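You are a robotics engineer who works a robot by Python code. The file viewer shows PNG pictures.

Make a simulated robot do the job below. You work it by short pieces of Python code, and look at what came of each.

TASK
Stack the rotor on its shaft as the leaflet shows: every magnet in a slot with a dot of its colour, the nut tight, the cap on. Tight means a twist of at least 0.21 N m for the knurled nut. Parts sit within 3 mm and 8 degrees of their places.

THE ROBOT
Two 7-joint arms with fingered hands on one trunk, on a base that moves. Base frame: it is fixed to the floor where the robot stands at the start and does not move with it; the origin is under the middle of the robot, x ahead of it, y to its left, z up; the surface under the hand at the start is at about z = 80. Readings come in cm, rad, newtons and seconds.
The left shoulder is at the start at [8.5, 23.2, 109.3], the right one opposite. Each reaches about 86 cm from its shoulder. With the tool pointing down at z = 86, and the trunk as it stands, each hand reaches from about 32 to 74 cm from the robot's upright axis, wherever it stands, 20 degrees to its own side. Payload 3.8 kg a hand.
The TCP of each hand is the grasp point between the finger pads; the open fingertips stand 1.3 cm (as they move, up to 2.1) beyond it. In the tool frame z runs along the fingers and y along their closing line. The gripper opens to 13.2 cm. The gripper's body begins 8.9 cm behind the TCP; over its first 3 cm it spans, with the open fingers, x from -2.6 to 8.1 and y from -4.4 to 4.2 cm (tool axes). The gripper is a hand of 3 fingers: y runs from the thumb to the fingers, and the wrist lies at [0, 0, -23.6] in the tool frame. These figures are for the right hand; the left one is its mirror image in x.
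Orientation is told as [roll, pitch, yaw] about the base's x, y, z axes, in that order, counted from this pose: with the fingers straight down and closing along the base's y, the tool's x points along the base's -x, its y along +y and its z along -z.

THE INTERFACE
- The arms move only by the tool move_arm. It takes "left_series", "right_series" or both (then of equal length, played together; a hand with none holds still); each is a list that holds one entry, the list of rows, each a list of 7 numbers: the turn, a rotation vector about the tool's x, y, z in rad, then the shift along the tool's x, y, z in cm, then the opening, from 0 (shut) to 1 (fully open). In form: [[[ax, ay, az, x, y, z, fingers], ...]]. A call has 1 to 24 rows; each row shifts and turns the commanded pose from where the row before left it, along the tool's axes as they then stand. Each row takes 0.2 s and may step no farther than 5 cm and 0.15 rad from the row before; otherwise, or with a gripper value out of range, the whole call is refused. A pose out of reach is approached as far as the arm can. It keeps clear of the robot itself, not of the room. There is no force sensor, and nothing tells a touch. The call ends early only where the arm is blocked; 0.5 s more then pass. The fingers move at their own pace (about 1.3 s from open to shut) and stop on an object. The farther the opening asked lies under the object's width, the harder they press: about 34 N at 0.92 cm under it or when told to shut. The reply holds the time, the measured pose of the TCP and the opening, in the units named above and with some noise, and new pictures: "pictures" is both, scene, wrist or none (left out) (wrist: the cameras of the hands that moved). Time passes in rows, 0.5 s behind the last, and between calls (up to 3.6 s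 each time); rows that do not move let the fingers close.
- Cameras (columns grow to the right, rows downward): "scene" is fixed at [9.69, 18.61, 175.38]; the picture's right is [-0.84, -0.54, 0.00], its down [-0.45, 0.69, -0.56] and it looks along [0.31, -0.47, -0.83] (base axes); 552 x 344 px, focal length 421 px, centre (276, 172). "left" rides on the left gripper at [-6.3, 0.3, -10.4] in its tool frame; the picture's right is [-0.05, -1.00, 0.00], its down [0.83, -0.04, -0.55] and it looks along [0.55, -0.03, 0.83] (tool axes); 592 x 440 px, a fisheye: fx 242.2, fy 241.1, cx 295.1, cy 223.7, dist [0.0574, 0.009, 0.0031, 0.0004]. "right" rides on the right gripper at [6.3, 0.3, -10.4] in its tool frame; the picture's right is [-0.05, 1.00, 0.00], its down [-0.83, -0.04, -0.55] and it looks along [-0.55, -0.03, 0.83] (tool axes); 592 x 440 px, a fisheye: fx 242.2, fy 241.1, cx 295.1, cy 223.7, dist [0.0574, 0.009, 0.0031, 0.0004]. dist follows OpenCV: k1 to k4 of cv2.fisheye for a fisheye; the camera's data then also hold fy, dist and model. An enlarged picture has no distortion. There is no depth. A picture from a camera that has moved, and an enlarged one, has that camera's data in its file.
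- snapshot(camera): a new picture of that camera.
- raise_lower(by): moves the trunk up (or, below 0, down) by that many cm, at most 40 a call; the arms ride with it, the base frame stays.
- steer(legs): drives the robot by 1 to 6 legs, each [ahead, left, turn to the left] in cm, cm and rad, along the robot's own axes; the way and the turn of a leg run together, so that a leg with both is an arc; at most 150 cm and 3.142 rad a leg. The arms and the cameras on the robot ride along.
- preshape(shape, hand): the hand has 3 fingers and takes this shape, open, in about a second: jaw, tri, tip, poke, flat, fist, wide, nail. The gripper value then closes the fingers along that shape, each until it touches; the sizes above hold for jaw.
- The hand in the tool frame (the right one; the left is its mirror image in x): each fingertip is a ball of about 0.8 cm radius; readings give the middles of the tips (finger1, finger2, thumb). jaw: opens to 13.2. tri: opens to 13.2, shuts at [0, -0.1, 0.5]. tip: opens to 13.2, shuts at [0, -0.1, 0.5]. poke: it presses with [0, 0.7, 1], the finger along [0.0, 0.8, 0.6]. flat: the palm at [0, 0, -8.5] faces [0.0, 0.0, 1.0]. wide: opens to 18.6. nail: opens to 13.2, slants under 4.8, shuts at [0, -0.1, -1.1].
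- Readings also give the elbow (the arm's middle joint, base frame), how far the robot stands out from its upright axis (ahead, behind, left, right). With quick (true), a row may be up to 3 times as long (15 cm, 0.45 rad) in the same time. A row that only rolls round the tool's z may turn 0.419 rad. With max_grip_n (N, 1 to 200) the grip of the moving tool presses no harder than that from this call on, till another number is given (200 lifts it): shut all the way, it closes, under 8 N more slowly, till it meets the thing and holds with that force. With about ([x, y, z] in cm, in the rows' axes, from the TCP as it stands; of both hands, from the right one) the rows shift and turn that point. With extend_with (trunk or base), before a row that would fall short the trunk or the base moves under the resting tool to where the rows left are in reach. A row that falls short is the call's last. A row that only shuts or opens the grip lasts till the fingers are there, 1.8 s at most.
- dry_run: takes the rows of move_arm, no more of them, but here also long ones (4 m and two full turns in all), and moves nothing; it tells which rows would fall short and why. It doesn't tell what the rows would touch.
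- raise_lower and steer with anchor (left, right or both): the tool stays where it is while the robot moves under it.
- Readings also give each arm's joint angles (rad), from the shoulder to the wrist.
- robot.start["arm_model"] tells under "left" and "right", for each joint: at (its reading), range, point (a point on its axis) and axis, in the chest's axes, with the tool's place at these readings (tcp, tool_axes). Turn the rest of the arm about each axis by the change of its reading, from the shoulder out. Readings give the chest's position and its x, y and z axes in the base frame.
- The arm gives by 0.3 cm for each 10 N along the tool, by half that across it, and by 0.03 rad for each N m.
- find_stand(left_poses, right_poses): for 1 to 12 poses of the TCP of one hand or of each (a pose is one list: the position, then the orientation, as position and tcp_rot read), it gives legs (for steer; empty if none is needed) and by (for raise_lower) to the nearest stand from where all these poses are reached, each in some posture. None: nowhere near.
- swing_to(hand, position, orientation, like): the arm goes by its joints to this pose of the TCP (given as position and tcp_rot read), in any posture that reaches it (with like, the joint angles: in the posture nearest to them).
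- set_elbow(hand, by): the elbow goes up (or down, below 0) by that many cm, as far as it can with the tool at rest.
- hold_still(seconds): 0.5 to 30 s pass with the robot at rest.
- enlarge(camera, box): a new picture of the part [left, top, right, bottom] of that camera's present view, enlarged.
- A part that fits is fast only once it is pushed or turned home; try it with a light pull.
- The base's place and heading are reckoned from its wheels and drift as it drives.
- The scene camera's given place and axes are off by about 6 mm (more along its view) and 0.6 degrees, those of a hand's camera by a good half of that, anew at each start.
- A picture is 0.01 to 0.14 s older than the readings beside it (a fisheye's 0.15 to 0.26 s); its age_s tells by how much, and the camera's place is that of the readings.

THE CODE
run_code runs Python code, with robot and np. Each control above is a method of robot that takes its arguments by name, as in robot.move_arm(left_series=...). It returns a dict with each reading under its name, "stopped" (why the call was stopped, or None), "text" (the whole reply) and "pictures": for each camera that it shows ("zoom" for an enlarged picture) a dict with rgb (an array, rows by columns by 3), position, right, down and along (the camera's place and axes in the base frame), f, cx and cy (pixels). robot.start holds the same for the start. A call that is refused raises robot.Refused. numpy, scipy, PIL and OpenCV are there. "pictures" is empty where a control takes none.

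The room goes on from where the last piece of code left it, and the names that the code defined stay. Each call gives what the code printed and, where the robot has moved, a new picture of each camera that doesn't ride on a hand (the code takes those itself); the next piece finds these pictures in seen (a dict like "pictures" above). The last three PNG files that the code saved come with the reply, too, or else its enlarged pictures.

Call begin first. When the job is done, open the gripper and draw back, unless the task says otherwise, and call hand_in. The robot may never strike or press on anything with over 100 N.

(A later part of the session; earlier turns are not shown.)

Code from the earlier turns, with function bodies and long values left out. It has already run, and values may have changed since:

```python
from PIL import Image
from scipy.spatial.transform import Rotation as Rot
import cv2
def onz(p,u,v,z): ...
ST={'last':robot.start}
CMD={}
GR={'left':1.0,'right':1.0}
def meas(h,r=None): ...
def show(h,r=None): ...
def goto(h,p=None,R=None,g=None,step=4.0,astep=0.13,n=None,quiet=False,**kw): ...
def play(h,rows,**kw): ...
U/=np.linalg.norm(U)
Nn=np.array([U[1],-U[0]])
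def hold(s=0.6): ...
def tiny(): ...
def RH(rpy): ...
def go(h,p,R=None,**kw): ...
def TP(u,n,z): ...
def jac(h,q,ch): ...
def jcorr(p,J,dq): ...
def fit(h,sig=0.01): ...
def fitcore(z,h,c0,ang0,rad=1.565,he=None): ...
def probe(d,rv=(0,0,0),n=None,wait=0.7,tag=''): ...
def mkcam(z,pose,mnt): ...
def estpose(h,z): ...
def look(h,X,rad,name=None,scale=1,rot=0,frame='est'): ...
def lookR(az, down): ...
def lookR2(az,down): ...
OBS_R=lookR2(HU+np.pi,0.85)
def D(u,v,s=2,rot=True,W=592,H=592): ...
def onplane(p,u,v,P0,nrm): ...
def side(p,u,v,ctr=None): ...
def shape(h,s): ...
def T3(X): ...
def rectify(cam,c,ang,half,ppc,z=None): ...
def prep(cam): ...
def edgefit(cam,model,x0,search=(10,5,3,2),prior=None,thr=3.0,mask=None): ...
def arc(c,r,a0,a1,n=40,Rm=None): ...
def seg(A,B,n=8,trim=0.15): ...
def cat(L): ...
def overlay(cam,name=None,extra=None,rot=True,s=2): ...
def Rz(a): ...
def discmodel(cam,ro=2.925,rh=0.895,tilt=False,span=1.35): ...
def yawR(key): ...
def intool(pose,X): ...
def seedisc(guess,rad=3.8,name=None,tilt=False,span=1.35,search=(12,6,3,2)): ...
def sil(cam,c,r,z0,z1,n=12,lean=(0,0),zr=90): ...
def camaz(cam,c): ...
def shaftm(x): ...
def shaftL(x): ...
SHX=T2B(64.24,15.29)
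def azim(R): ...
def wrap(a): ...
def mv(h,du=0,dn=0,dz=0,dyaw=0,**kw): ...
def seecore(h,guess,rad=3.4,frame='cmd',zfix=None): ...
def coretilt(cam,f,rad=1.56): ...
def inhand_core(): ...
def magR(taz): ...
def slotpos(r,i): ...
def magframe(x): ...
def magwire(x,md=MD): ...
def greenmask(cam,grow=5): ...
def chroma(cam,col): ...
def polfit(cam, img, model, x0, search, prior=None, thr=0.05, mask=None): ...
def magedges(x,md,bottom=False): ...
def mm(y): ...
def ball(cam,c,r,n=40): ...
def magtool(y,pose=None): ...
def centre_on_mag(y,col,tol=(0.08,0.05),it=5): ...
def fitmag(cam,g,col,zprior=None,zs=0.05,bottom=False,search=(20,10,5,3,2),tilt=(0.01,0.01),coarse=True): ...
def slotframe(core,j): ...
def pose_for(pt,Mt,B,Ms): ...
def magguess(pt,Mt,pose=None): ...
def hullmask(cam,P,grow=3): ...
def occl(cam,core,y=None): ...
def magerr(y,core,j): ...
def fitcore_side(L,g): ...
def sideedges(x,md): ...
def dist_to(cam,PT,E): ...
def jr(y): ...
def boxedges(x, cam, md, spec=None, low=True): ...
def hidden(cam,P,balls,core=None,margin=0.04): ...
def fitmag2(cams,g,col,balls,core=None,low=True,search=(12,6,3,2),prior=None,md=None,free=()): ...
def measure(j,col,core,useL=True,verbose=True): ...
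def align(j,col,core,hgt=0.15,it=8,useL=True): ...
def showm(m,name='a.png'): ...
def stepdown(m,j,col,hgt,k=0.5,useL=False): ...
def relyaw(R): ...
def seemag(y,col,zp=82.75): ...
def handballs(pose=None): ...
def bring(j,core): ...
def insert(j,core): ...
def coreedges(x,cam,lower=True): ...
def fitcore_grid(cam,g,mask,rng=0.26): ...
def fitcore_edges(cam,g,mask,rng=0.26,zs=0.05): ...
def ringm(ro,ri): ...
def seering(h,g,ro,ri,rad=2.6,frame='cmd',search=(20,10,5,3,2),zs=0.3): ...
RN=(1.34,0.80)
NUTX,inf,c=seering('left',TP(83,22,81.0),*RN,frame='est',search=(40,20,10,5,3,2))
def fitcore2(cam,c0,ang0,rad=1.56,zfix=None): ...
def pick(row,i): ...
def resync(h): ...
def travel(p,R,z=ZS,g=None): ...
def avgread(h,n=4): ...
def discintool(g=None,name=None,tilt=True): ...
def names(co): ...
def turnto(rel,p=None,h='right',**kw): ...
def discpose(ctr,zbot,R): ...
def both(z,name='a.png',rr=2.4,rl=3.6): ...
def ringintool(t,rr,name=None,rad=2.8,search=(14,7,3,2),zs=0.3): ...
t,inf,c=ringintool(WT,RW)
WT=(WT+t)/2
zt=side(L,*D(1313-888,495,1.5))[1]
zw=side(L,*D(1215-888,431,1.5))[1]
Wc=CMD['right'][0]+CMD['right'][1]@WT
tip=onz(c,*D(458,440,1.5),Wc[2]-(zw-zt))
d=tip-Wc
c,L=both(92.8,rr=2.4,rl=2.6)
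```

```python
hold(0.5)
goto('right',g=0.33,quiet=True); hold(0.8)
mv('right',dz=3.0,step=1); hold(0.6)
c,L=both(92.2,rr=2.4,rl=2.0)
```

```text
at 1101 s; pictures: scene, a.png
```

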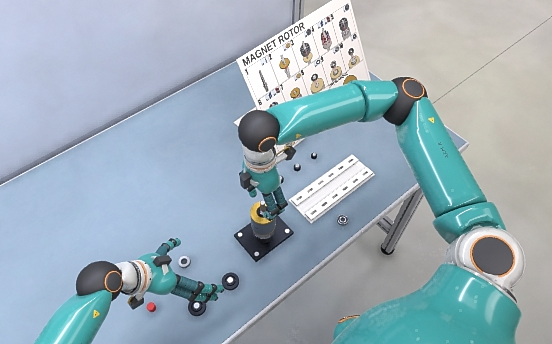

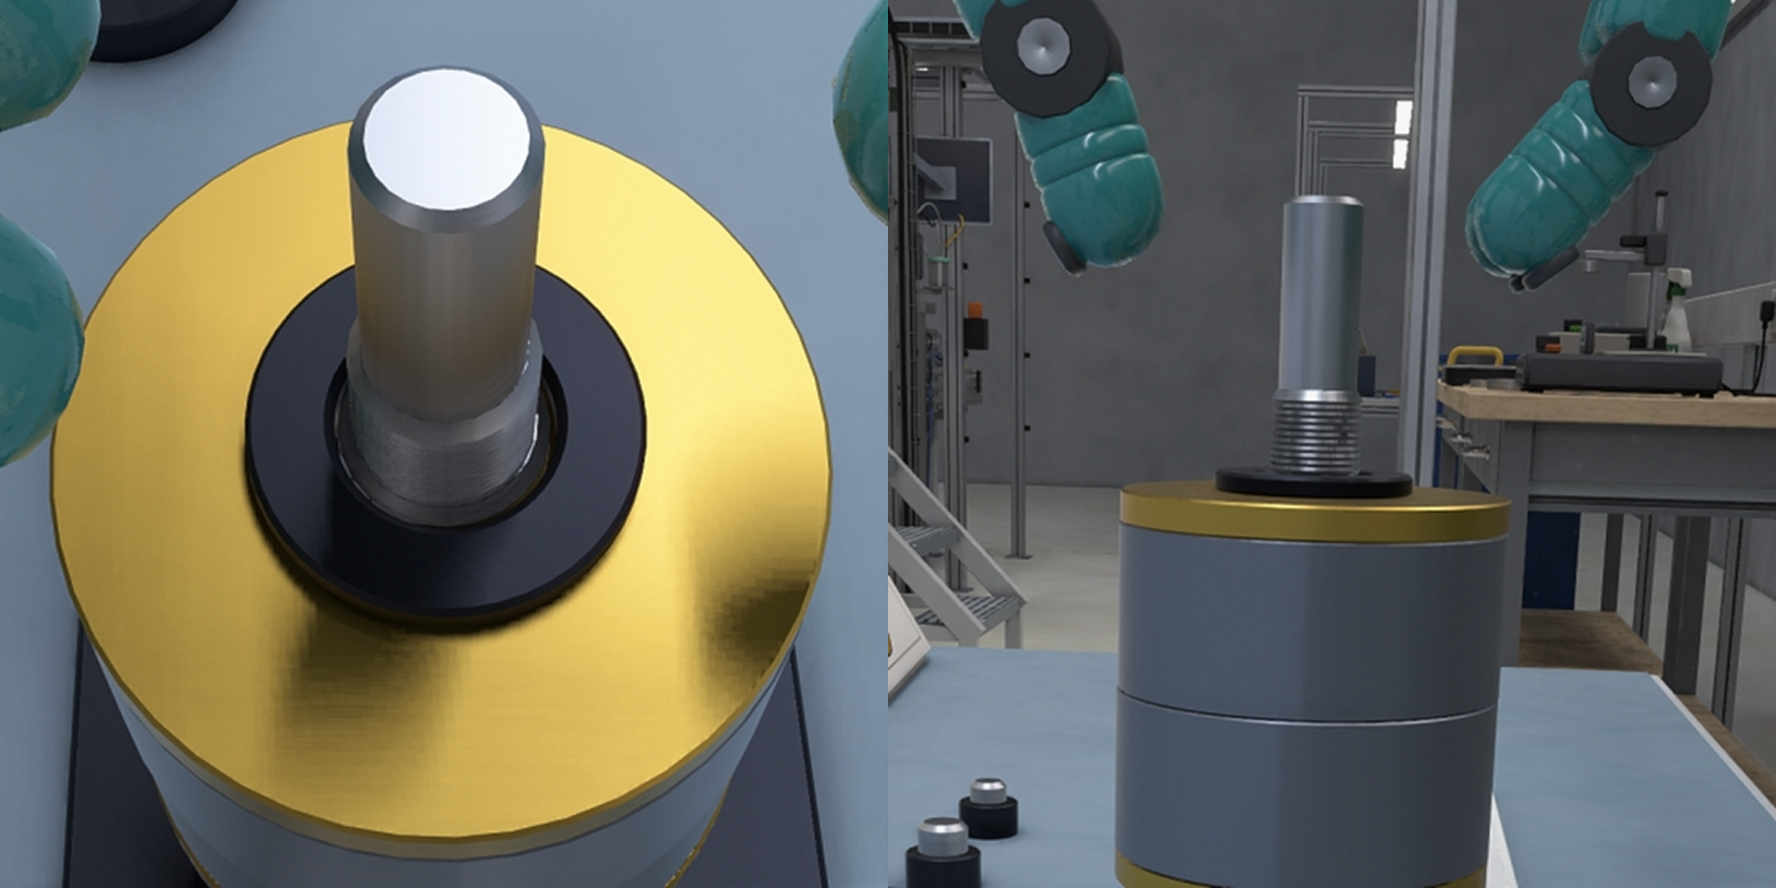

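```python
mv('right',dz=4,step=2)
go('left',TP(101,14,96),OBS_R,quiet=True)
goto('right',g=0.30,quiet=True)
go('right',np.r_[NUTX[:2],100],quiet=True); resync('right')
go('right',np.r_[NUTX[:2],84.5],RH([0,0,1.57]),step=2.5); hold(0.6)
f,inf,c=seering('right',NUTX,*RN); print(T3(f),inf); overlay(c,'a.png')
L=look('left',NUTX,2.4,'b.png',1.5,180)
```

```text
right t 1108.3 pos [49.98, -4.23, 84.6] rot [0.002, -0.002, 1.263] w 4.03 stop None
   err [0.067 0.136 0.1  ] [ 0.003  0.001 -0.003]
[82.976 22.04  81.   ] {'med': 0.21, 'inl': 120, 'n': 120}
at 1109 s; pictures: scene, a.png, b.png
```

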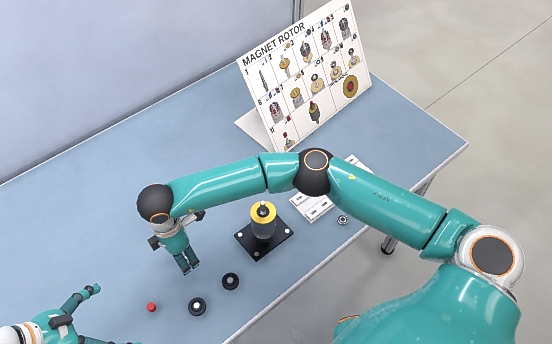

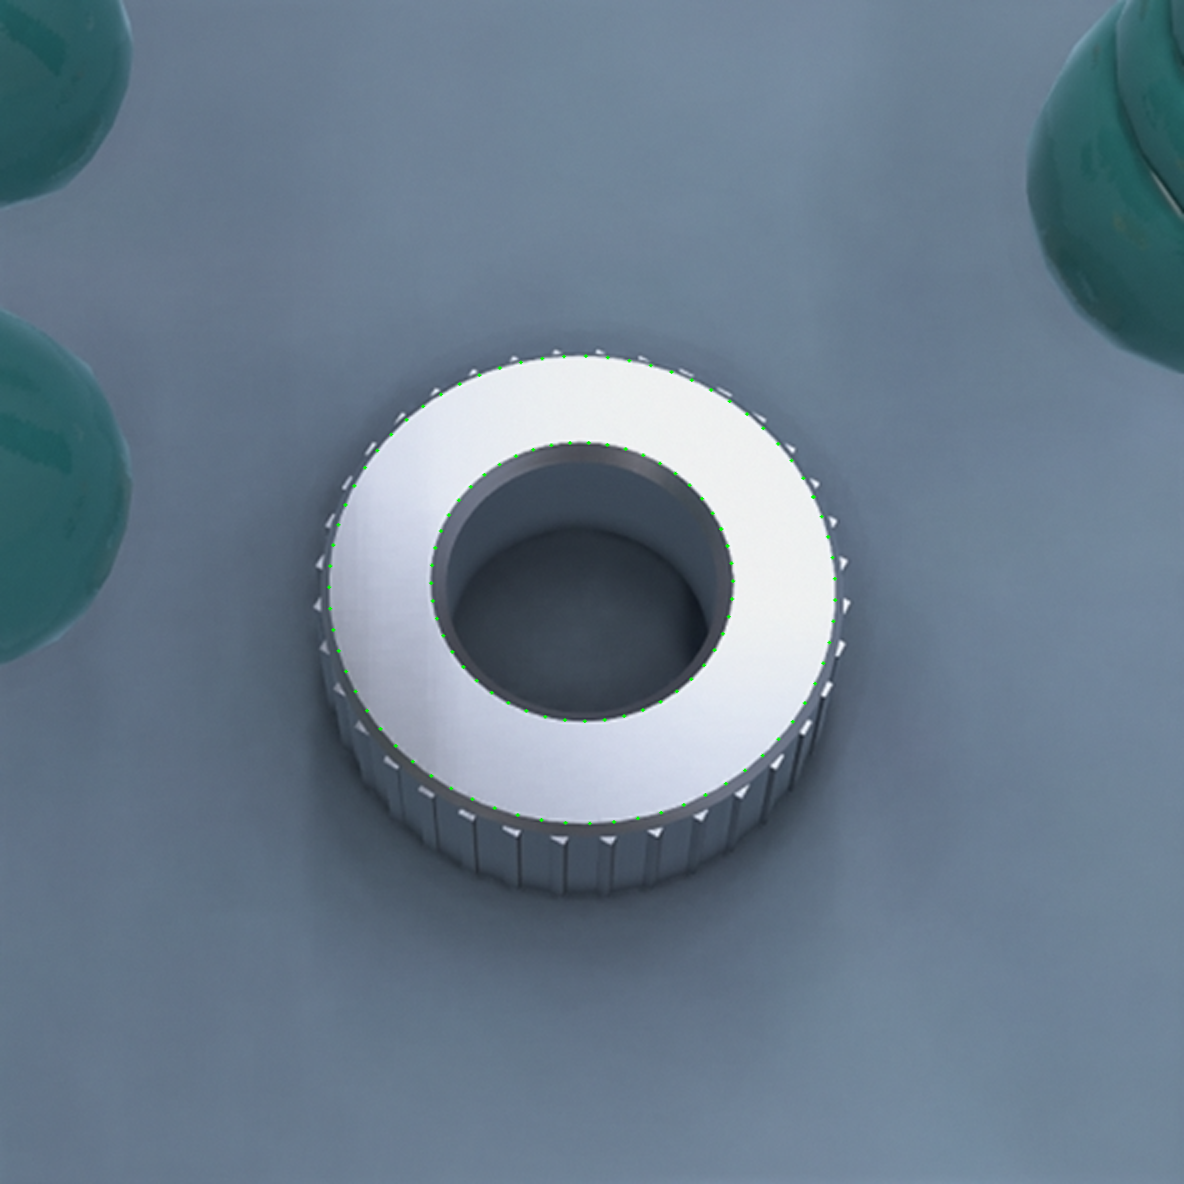

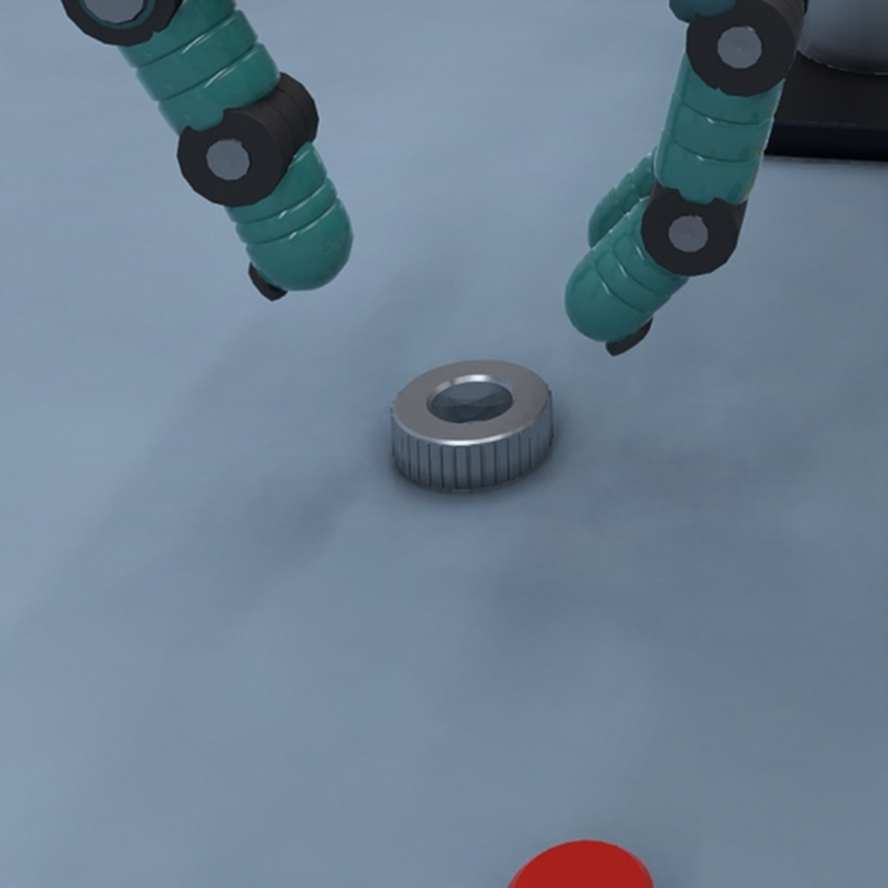

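```python
R=CMD['right'][1]
go('right',f-R@np.array([0,0.17,1.3]),step=1,quiet=True); hold(0.6)
f,inf,c=seering('right',f,*RN,search=(12,6,3,2)); print(T3(f),inf,intool(CMD['right'],f))
go('right',f-R@np.array([0,0.17,0.30]),step=0.3); hold(0.6)
t,inf,c=ringintool(np.array([0,0.17,0.4]),RN); print(t,inf)
goto('right',g=0.23,quiet=True,max_grip_n=5); hold(0.5)
goto('right',g=0.0,quiet=True,max_grip_n=5); r=hold(1.0); print(r['right_width'],r['right_fingertips'])
mv('right',dz=0.8,step=0.3); hold(0.6)
NT,inf,c=ringintool(t,RN,'a.png'); print(NT,inf,ST['last']['right_width'])
L=look('left',CMD['right'][0],2.0,'b.png',1.5,180)
```

```text
[82.97  21.997 80.954] {'med': 0.24, 'inl': 120, 'n': 120} [0.006 0.213 1.346]
right t 1111.6 pos [50.06, -4.61, 81.49] rot [0.004, -0.003, 1.263] w 4.09 stop None
   err [0.107 0.139 0.236] [ 0.004  0.003 -0.003]
[0.044 0.143 0.374] {'med': 0.24, 'inl': 120, 'n': 120}
2.53 [[1.24, 1.9, 0.5], [-1.26, 1.89, 0.39], [-0.01, -1.98, 0.28]]
[0.112 0.176 0.237] {'med': 0.48, 'inl': 87, 'n': 120} 2.5
at 1117 s; pictures: scene, a.png, b.png
```

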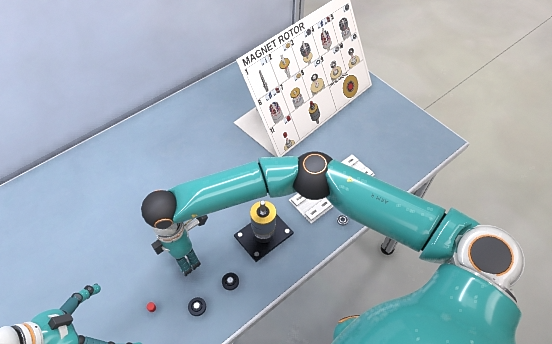

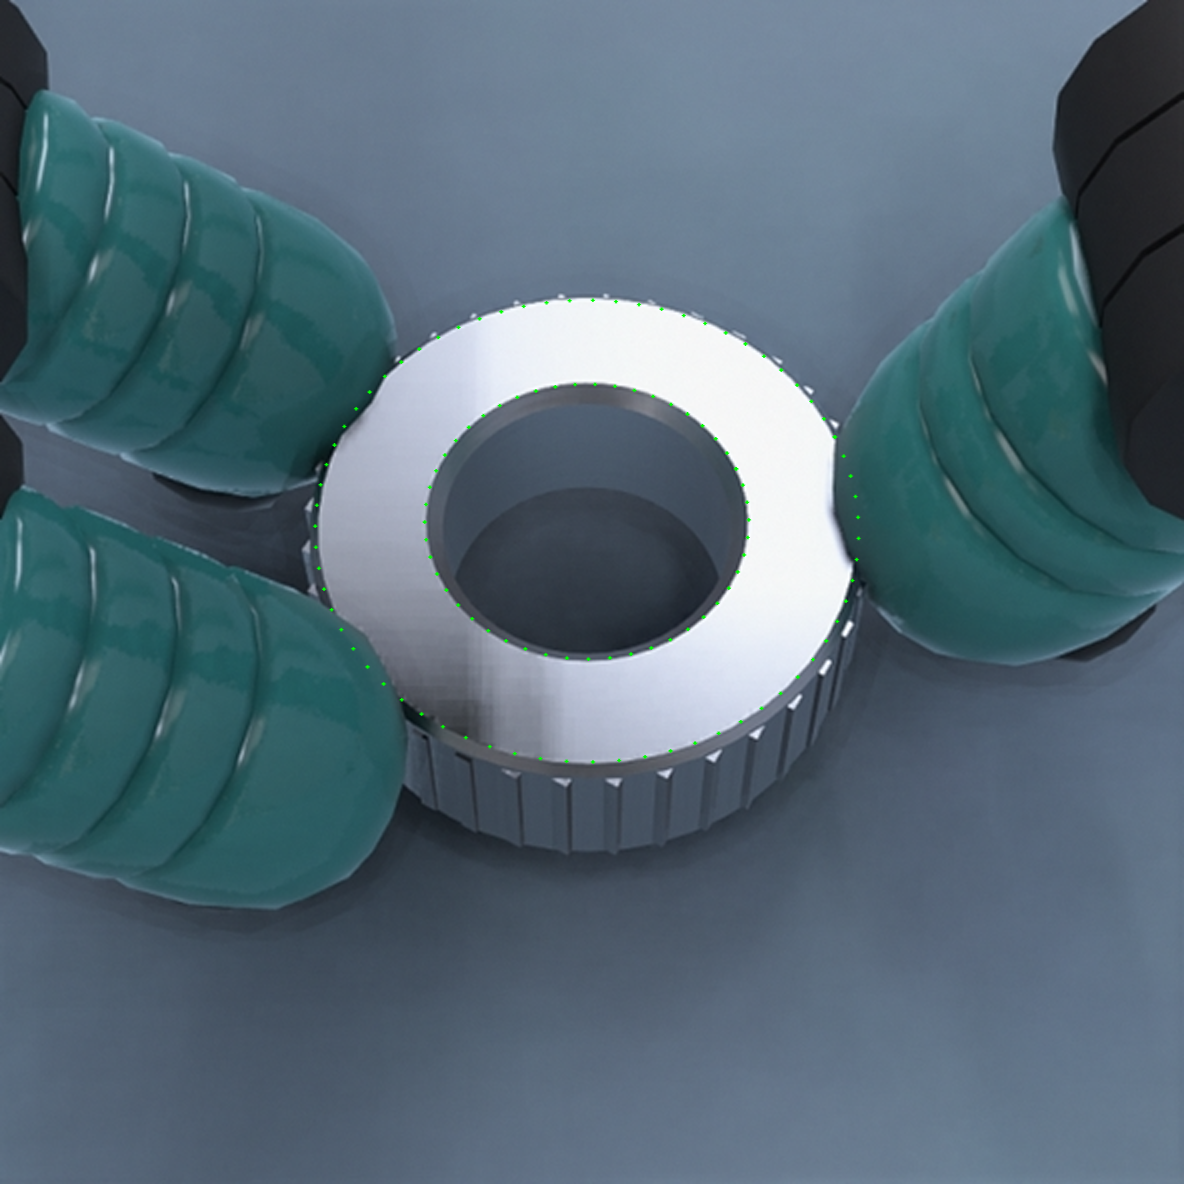

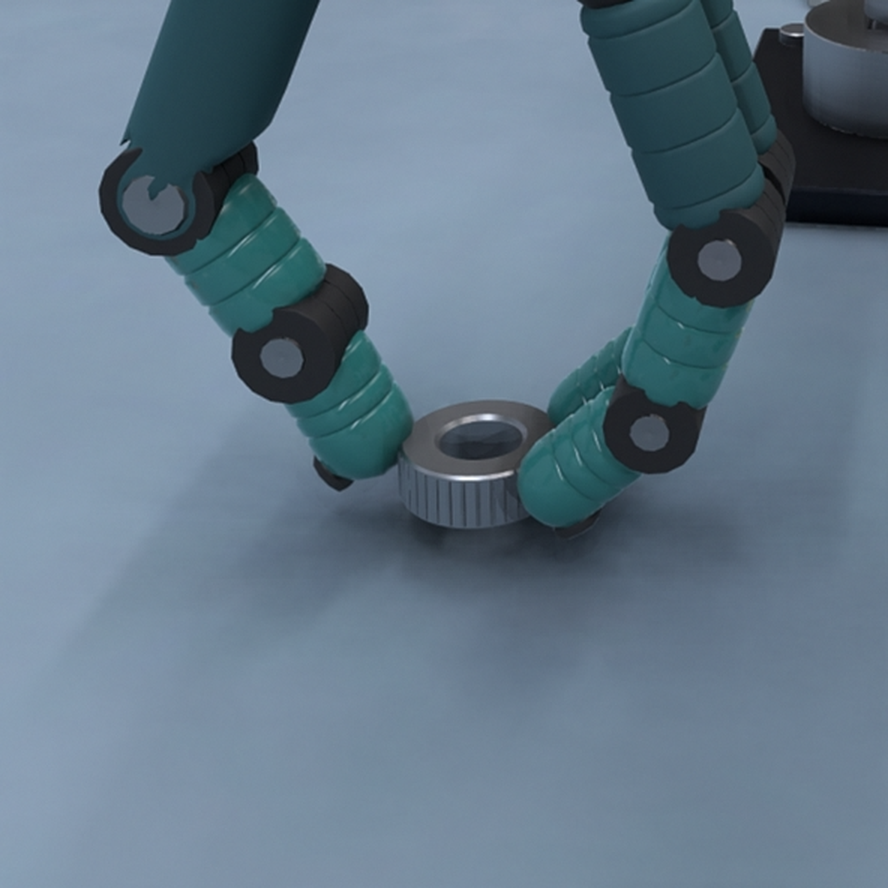

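```python
NT=np.array([0.05,0.175,0.35])
mv('right',dz=3,step=1); hold(0.6); t,inf,c=ringintool(NT,RN,zs=0.1); print(t,inf)
go('right',TP(78,20,99.5),step=2,quiet=True)
go('right',np.r_[SHX,99.5],step=2,quiet=True)
turnto(4.71); print(resync('right'))
go('left',TP(85,15.3,90),OBS_R,quiet=True)
R=RH([0,0,4.71])
go('right',np.r_[SHX,97.6]-R@NT,R,step=0.7); hold(0.6)
t,inf,c=ringintool(NT,RN,zs=0.1); print(t,inf,ST['last']['right_joint angles'])
c,L=both(96.6,rr=2.4,rl=2.2)
```

```text
[0.113 0.179 0.227] {'med': 0.5, 'inl': 91, 'n': 120}
(array([ 0.068,  0.287, -0.03 ]), array([ 0.002, -0.002, -0.005]))
right t 1131.4 pos [37.68, -20.53, 98.06] rot [0.001, 0.002, -1.882] w 2.42 stop None
   err [0.07  0.032 0.11 ] [ 0.002 -0.002 -0.005]
[0.031 0.143 0.37 ] {'med': 0.48, 'inl': 85, 'n': 120} [2.08, 0.942, -1.124, 1.782, -1.337, 1.766, -1.784]
at 1132 s; pictures: scene, a.png
```

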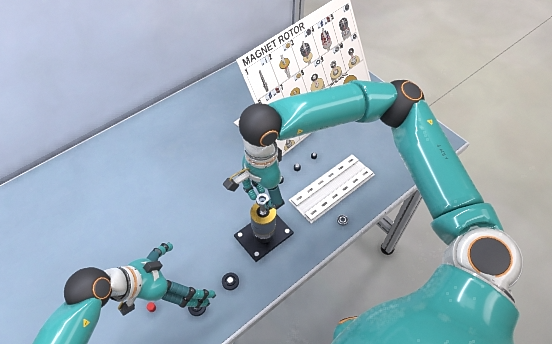

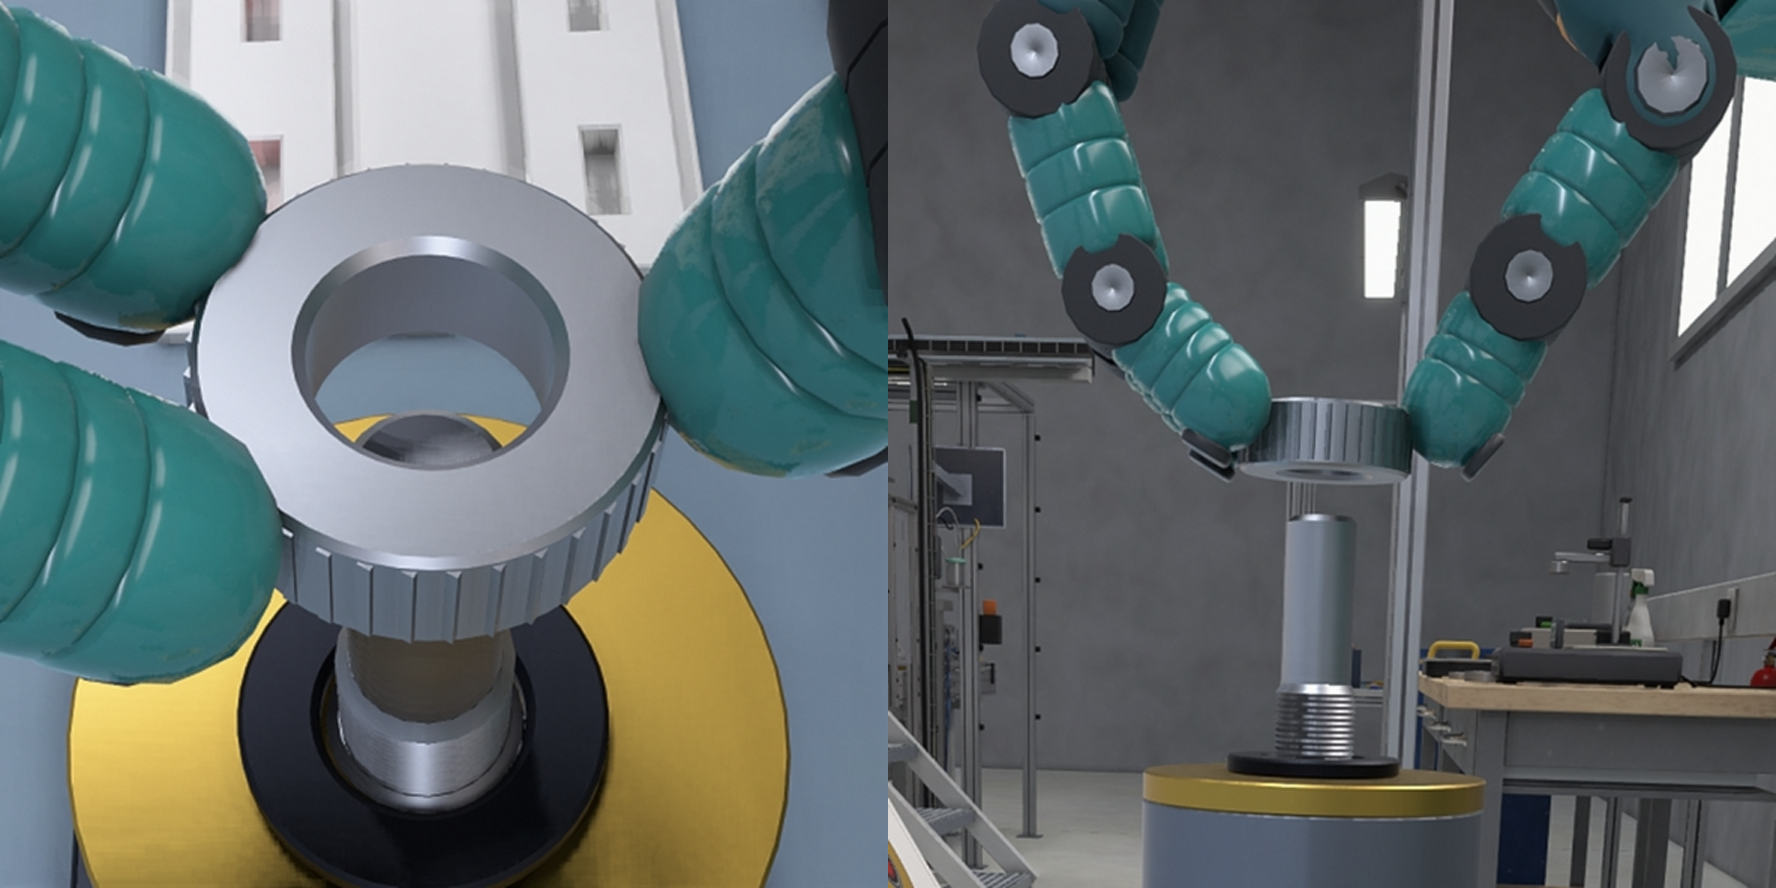

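```python
def sidez(L,u,v): return side(L,*D(u-888,v,1.5))
zt=sidez(L,1322,519)[1]; zn=sidez(L,1405,411)[1]; zw=sidez(L,1228,758)[1]; print(zt,zn,zw)
Nc=CMD['right'][0]+CMD['right'][1]@np.array([0.04,0.15,0.36])
tp=onz(c,*D(428,410,1.5),Nc[2]-(zn-zt)-0.1); tp=tp-0.585*(-CMD['right'][1][:,0]); d=tp-Nc; print(d[:2]@U,d[:2]@Nn)
a=onz(c,*D(238,715,1.5),Nc[2]-(zn-zw)); b=onz(c,*D(609,715,1.5),Nc[2]-(zn-zw)); print(np.linalg.norm(a-b), ((a+b)/2-Nc)[:2]@U,((a+b)/2-Nc)[:2]@Nn)
```

```text
95.85454921440068 97.55549888373815 91.93302438725418
-0.0629633690882391 -0.03742908944317425
2.9792726719071423 -0.054955455014503406 0.019772156967204108
at 1132 s; pictures: none, as the robot has not moved
```

```python
NT=np.array([0.04,0.15,0.36])
mv('right',du=-0.05,dz=-0.4); mv('right',dz=-2.6,step=0.3); hold(0.6); show('right')
c,L=both(94.2,rr=2.4,rl=2.0)
```

```text
right t 1135.2 pos [37.7, -20.63, 95.04] rot [0.001, 0.002, -1.882] w 2.42 stop None
at 1135 s; pictures: scene, a.png
```

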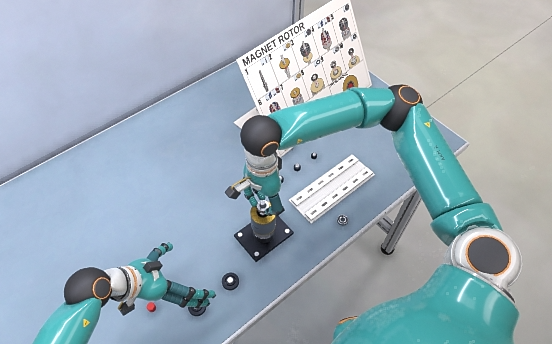

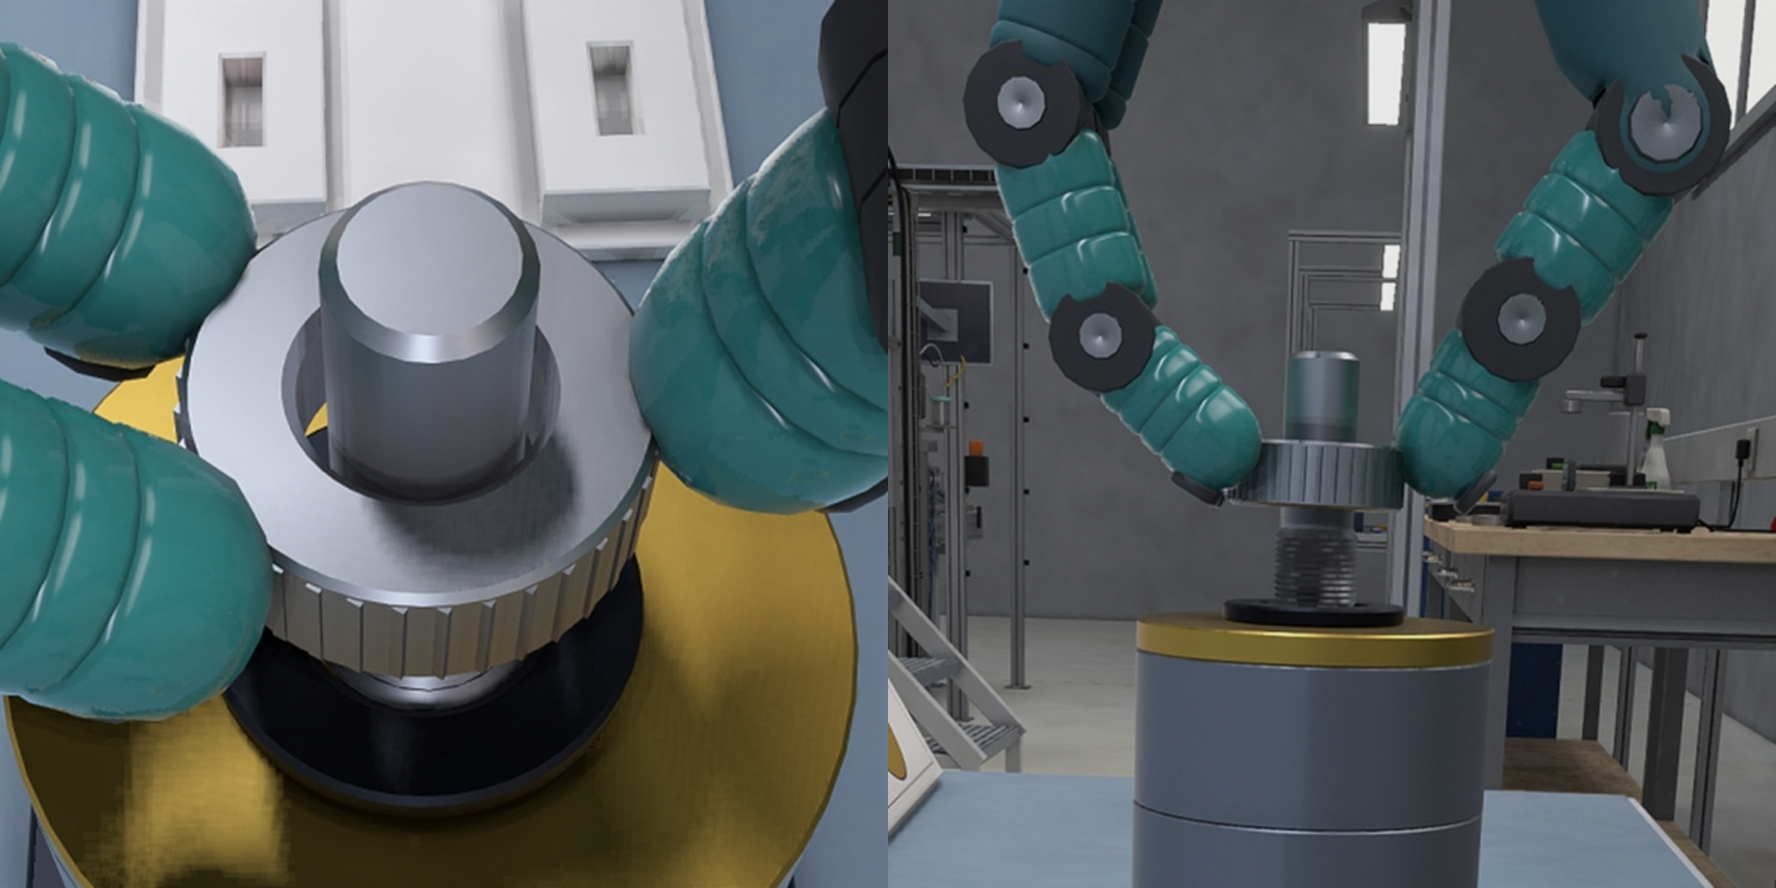

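```python
def sideim(z=92.8,rad=1.2,crop=(150,442,150,442),s=2):
    L=look('left',np.r_[SHX,z],rad); im=np.asarray(L['rgb']).astype(np.uint8)[::-1,::-1]
    return L,cv2.resize(im[crop[0]:crop[1],crop[2]:crop[3]],None,fx=s,fy=s,interpolation=cv2.INTER_CUBIC)
ims=[]
mv('right',dn=-0.04,dz=-0.2)
for k in range(4):
    mv('right',dz=-0.2); hold(0.6); L,im=sideim(); ims.append(im); t,inf,c=ringintool(NT,RN,zs=0.1)
    print(round(CMD['right'][0][2],2),ST['last']['right_position'][2],ST['last']['right_fingertips'],ST['last']['right_width'],t,inf)
Image.fromarray(np.vstack([np.hstack(ims[:2]),np.hstack(ims[2:])])).save('a.png')
```

```text
94.55 94.53 [[1.19, 1.81, 0.36], [-1.29, 1.91, 0.55], [-0.08, -1.99, 0.29]] 2.42 [0.043 0.143 0.332] {'med': 0.34, 'inl': 62, 'n': 120}
94.35 94.43 [[1.19, 1.81, 0.36], [-1.29, 1.91, 0.55], [-0.08, -1.99, 0.29]] 2.42 [0.038 0.142 0.346] {'med': 0.4, 'inl': 65, 'n': 120}
94.15 94.12 [[1.19, 1.81, 0.36], [-1.29, 1.91, 0.55], [-0.08, -1.99, 0.29]] 2.42 [0.043 0.159 0.333] {'med': 0.41, 'inl': 56, 'n': 120}
93.95 93.8 [[1.19, 1.81, 0.36], [-1.29, 1.91, 0.55], [-0.08, -1.99, 0.29]] 2.42 [0.044 0.16  0.36 ] {'med': 0.4, 'inl': 72, 'n': 120}
at 1140 s; pictures: scene, a.png
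```

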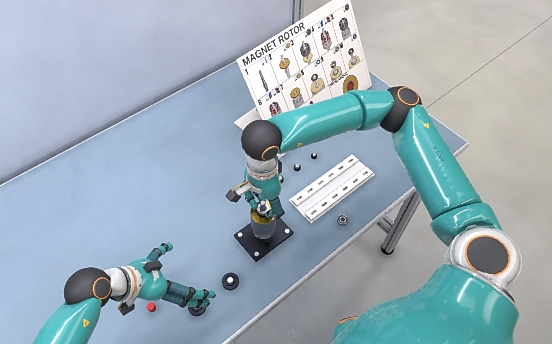

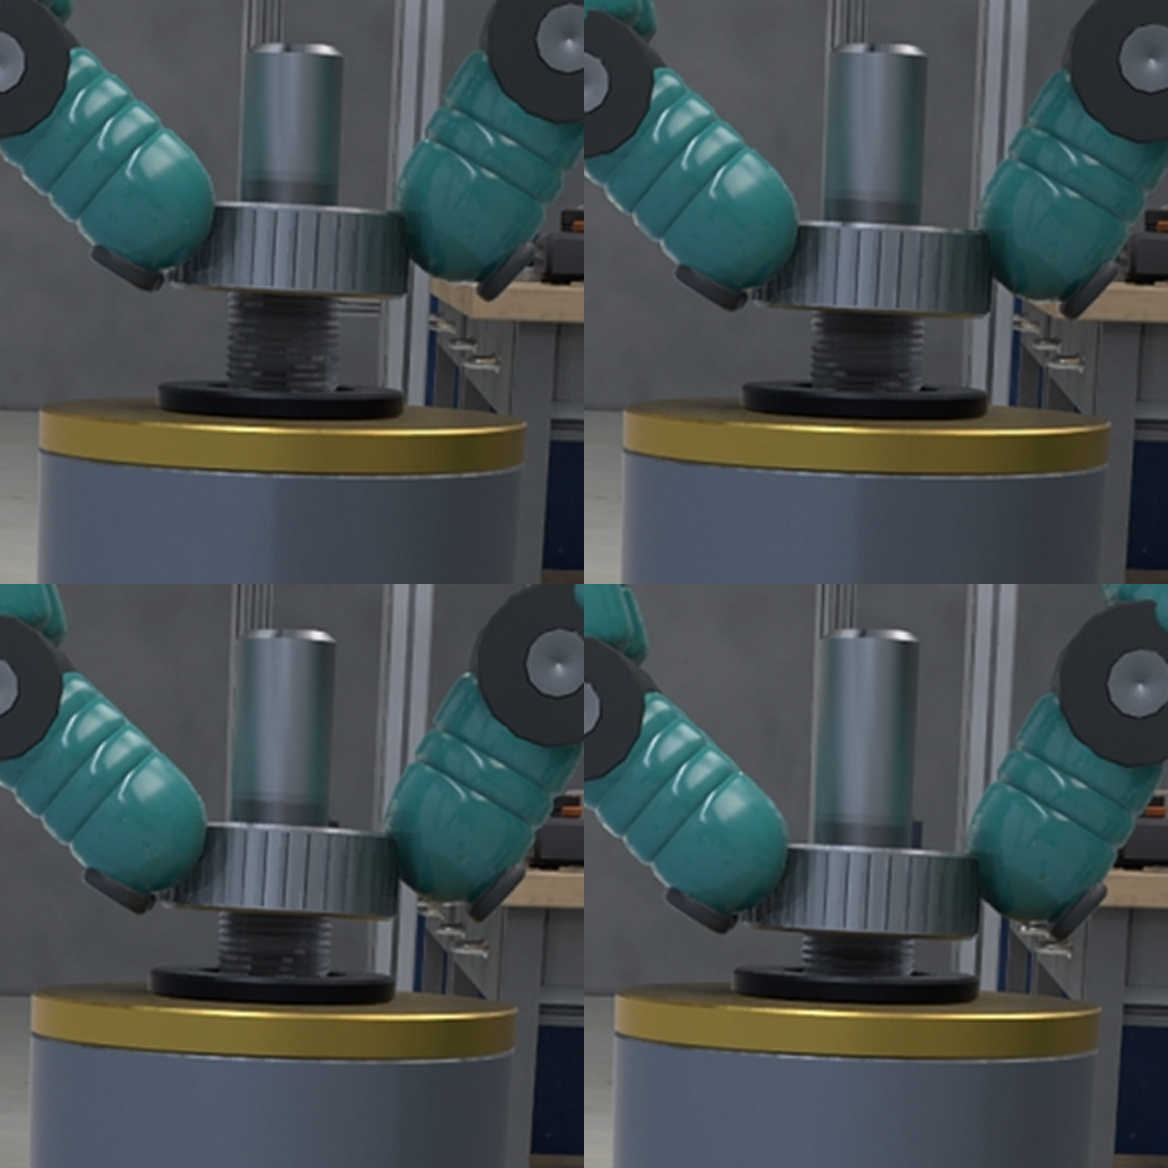

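```python
ims=[]
for k in range(4):
    mv('right',dz=-0.12); hold(0.6); L,im=sideim(); ims.append(im); t,inf,c=ringintool(NT,RN,zs=0.1)
    print(round(CMD['right'][0][2],2),ST['last']['right_position'][2],ST['last']['right_fingertips'],ST['last']['right_width'],t,inf)
Image.fromarray(np.vstack([np.hstack(ims[:2]),np.hstack(ims[2:])])).save('a.png')
```

```text
93.83 93.86 [[1.19, 1.81, 0.36], [-1.29, 1.91, 0.55], [0.05, -1.95, 0.35]] 2.42 [0.07  0.19  0.342] {'med': 0.25, 'inl': 67, 'n': 120}
93.71 93.82 [[1.19, 1.81, 0.36], [-1.29, 1.91, 0.55], [0.05, -1.95, 0.35]] 2.42 [0.058 0.184 0.308] {'med': 0.26, 'inl': 65, 'n': 120}
93.59 93.78 [[1.19, 1.81, 0.36], [-1.29, 1.91, 0.55], [0.05, -1.95, 0.35]] 2.43 [0.06  0.186 0.256] {'med': 0.24, 'inl': 64, 'n': 120}
93.47 93.74 [[1.19, 1.81, 0.36], [-1.2, 1.82, 0.39], [0.05, -1.95, 0.35]] 2.47 [0.069 0.181 0.154] {'med': 0.24, 'inl': 67, 'n': 120}
at 1145 s; pictures: scene, a.png
```

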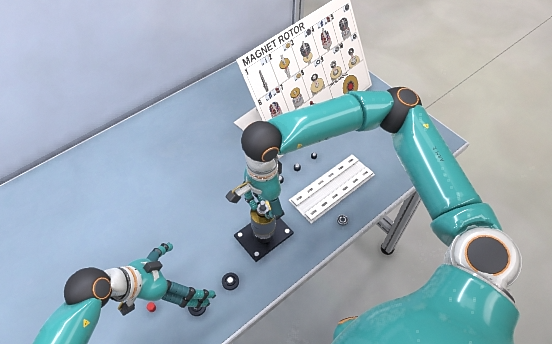

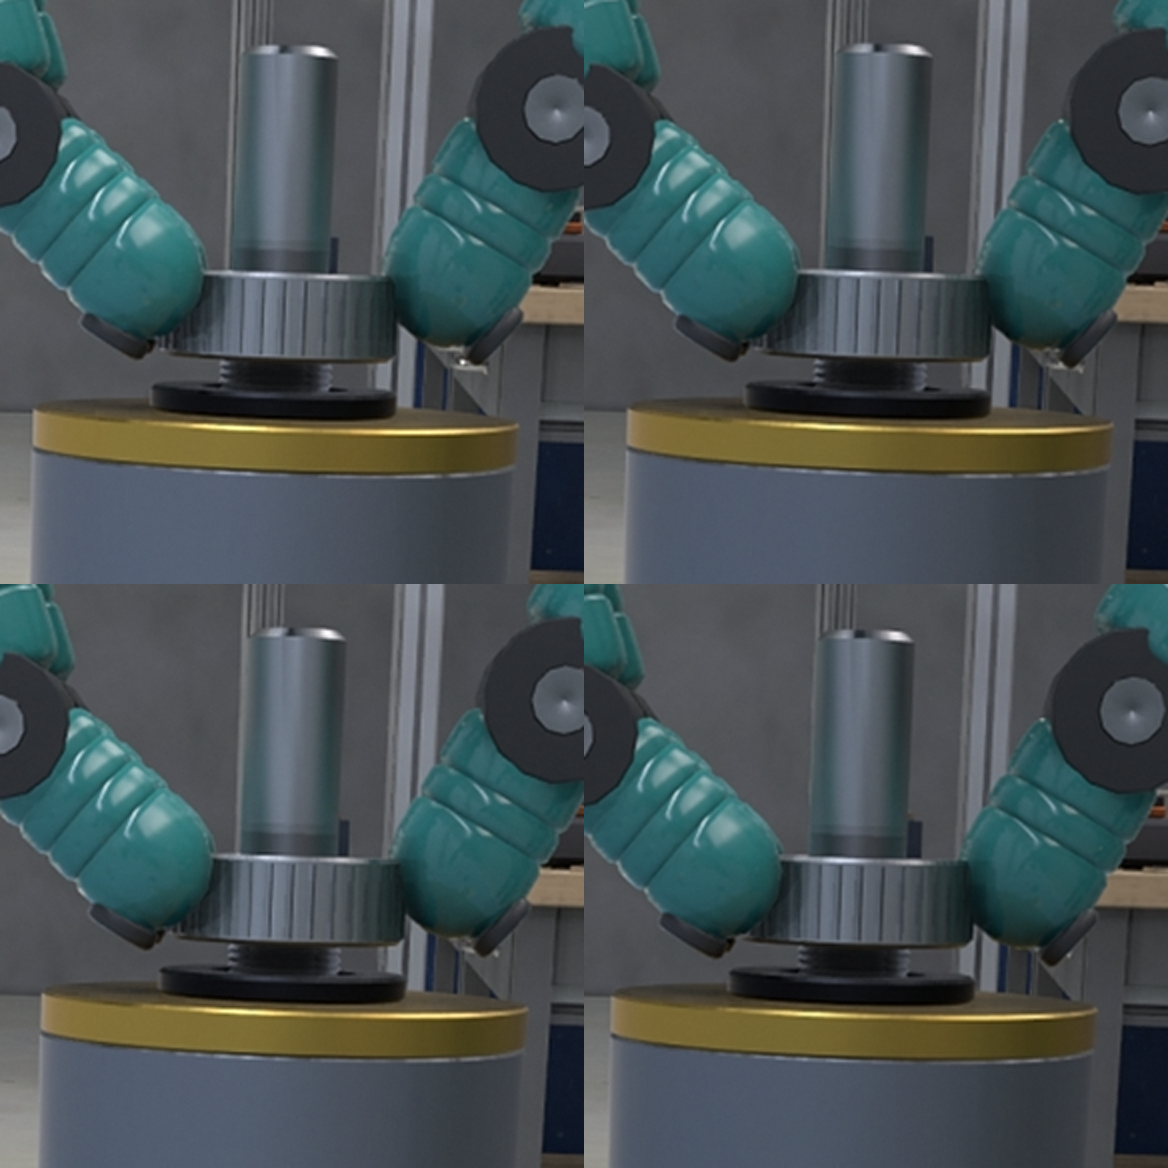

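```python
def screw(d,dz=0,ctr=None,da=0.13,**kw):
    p,R=CMD['right']; ctr=NT if ctr is None else ctr
    A=p+R@np.r_[ctr[:2],0]; n=int(np.ceil(abs(d)/da)); rows=[]; pa,Ra=p,R
    for k in range(1,n+1):
        Rb=Rz(d*k/n)@R; pb=A-Rb@np.r_[ctr[:2],0]+[0,0,dz*k/n]
        rows.append([*Rot.from_matrix(Ra.T@Rb).as_rotvec(),*(Ra.T@(pb-pa)),GR['right']]); pa,Ra=pb,Rb
    rows=[[float(v) for v in r_] for r_ in rows]
    r,ok=play('right',rows,**kw)
    if ok: CMD['right']=(pa,Ra)
    return ok
def lag(n=2):
    E=[]
    for i in range(n):
        hold(0.5); pm,Rm=meas('right'); p,R=CMD['right']; E.append(np.r_[pm-p,Rot.from_matrix(Rm@R.T).as_rotvec()])
    return np.mean(E,0)
NT=np.array([0.06,0.18,0.2])
mv('right',dz=0.08,max_grip_n=10); print(lag(),ST['last']['right_width'])
for k in range(4):
    screw(-np.pi/4,dz=-0.025); print(round(relyaw(CMD['right'][1]),2),lag(),ST['last']['right_width'],ST['last']['right_fingertips'])
L,im=sideim(); Image.fromarray(im).save('b.png'); t,inf,c=ringintool(NT,RN,'a.png',zs=0.1); print(t,inf)
```

```text
[ 0.093  0.037  0.22   0.003 -0.003 -0.005] 2.34
3.92 [ 0.05   0.002  0.095  0.001 -0.002  0.002] 2.36 [[1.23, 1.77, 0.42], [-1.32, 1.75, 0.42], [0.05, -1.95, 0.35]]
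3.14 [ 0.041 -0.045  0.305  0.     0.     0.002] 2.36 [[1.23, 1.77, 0.42], [-1.32, 1.75, 0.42], [0.05, -1.95, 0.35]]
2.35 [ 0.051  0.008  0.135  0.006  0.002 -0.003] 2.37 [[1.23, 1.77, 0.42], [-1.32, 1.75, 0.42], [0.05, -1.95, 0.35]]
1.57 [ 0.109  0.126  0.2   -0.     0.     0.002] 2.36 [[1.23, 1.77, 0.42], [-1.32, 1.75, 0.42], [0.05, -1.95, 0.35]]
[0.071 0.205 0.205] {'med': 0.3, 'inl': 63, 'n': 120}
at 1157 s; pictures: scene, b.png, a.png
```

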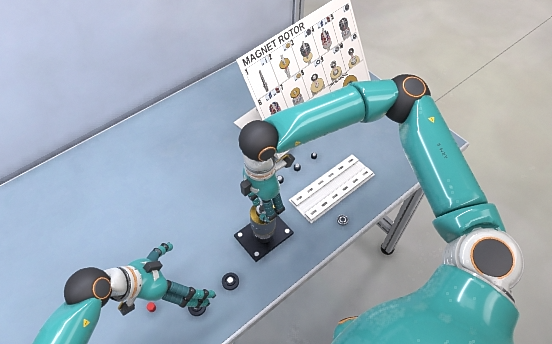

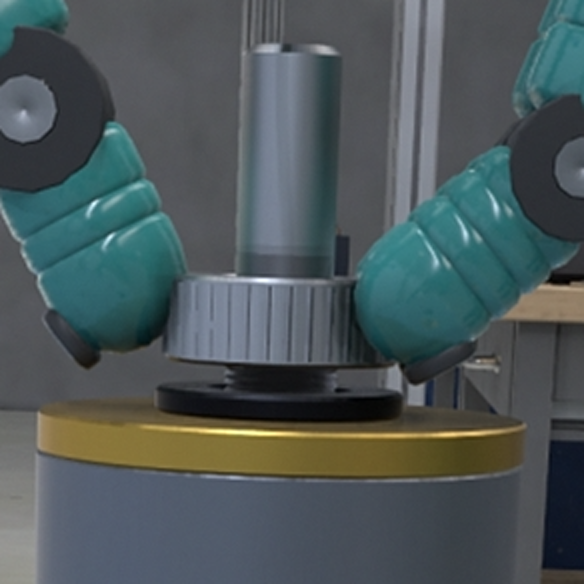

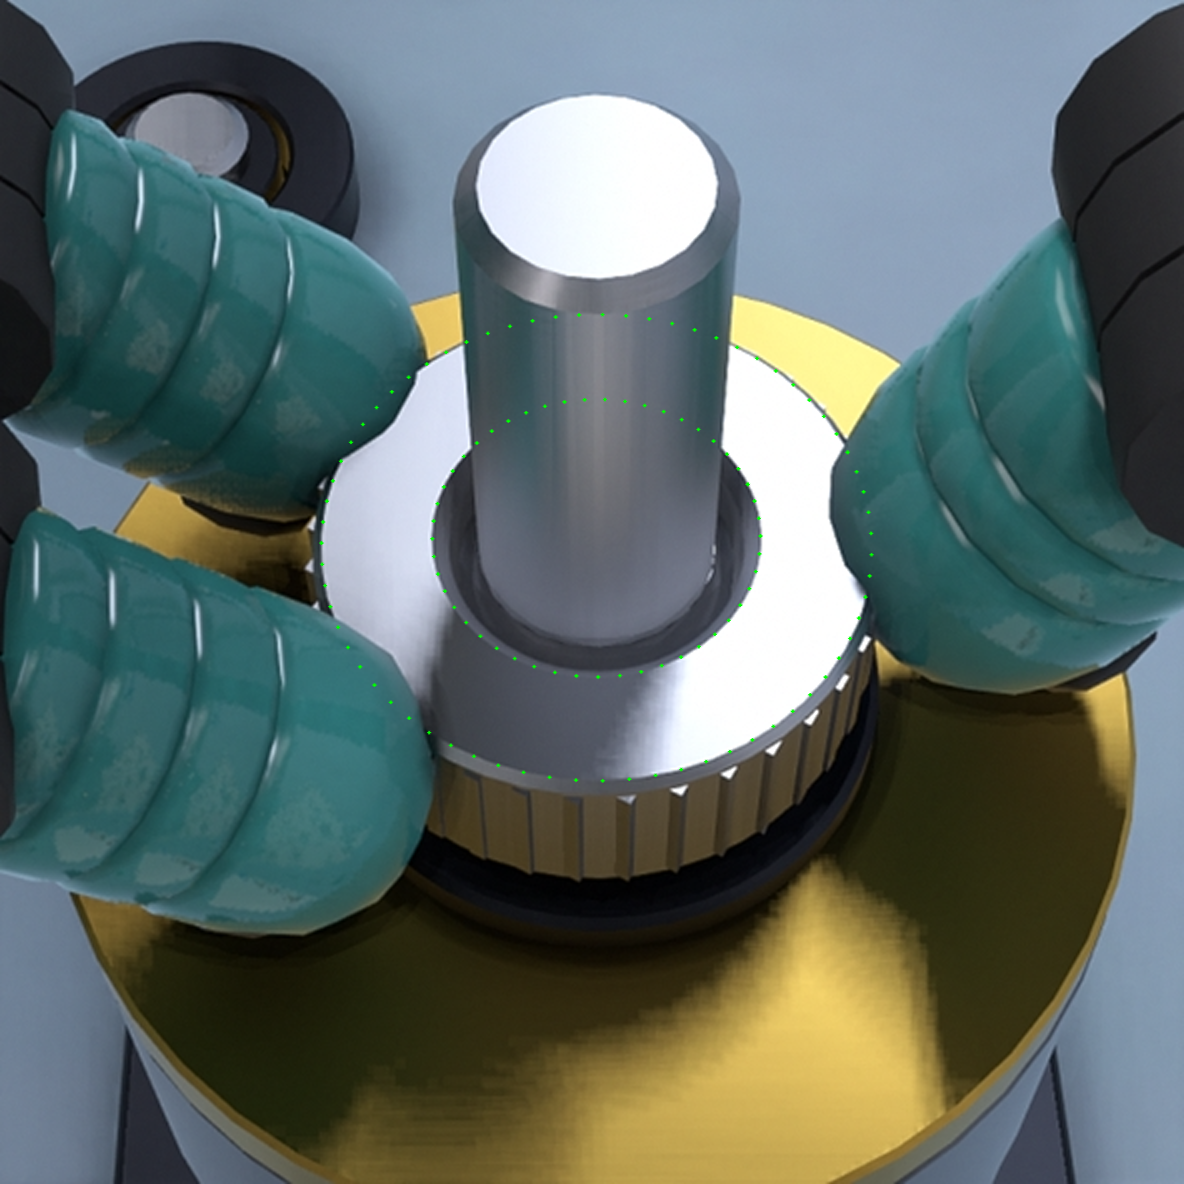

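```python
NT=np.array([0.06,0.19,0.2]); TURN=np.pi
def regrip(rel,gn=10):
    goto('right',g=0.31,quiet=True); hold(0.5)
    d=rel-relyaw(CMD['right'][1])
    screw(d); hold(0.5); e=lag(1)
    goto('right',g=0.23,quiet=True,max_grip_n=gn); goto('right',g=0.0,quiet=True,max_grip_n=gn); hold(0.8)
    print('regrip',e,lag(),ST['last']['right_width'],ST['last']['right_fingertips'])
def turn(d,n):
    global TURN
    for k in range(n):
        ok=screw(-d/n,dz=-0.15*d/n/(2*np.pi)*0.5); TURN+=d/n
        print(round(TURN/2/np.pi,2),round(relyaw(CMD['right'][1]),2),lag(),ST['last']['right_width'])
        if not ok: break
ims=[]
regrip(4.71); ims.append(sideim()[1]); turn(np.pi,2); ims.append(sideim()[1])
regrip(4.71); ims.append(sideim()[1]); turn(np.pi,2); ims.append(sideim()[1])
Image.fromarray(np.vstack([np.hstack(ims[:2]),np.hstack(ims[2:])])).save('b.png')
t,inf,c=ringintool(NT,RN,'a.png',zs=0.1); print(t,inf,CMD['right'][0])
```

```text
regrip [ 0.202  0.111  0.09  -0.001  0.001 -0.002] [ 0.202  0.101  0.055 -0.001  0.001 -0.002] 2.11 [[1.22, 1.81, 0.47], [-1.23, 1.86, 0.52], [-0.05, -1.86, 0.39]]
0.75 3.14 [ 0.058  0.037  0.039 -0.002  0.001  0.001] 2.18
1.0 1.57 [-0.031  0.176  0.038 -0.002 -0.     0.   ] 2.2
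regrip [ 0.132  0.061  0.188 -0.002  0.003  0.003] [ 0.142  0.051  0.148 -0.002  0.003  0.003] 2.26 [[1.17, 1.78, 0.47], [-1.2, 1.83, 0.5], [0.05, -1.85, 0.33]]
1.25 3.14 [-0.102  0.062  0.136  0.003  0.002 -0.001] 2.22
1.5 1.57 [ 0.054  0.036  0.175 -0.002 -0.     0.004] 2.21
[0.038 0.199 0.217] {'med': 0.26, 'inl': 61, 'n': 120} [ 37.936 -20.591  93.375]
at 1199 s; pictures: scene, b.png, a.png
```

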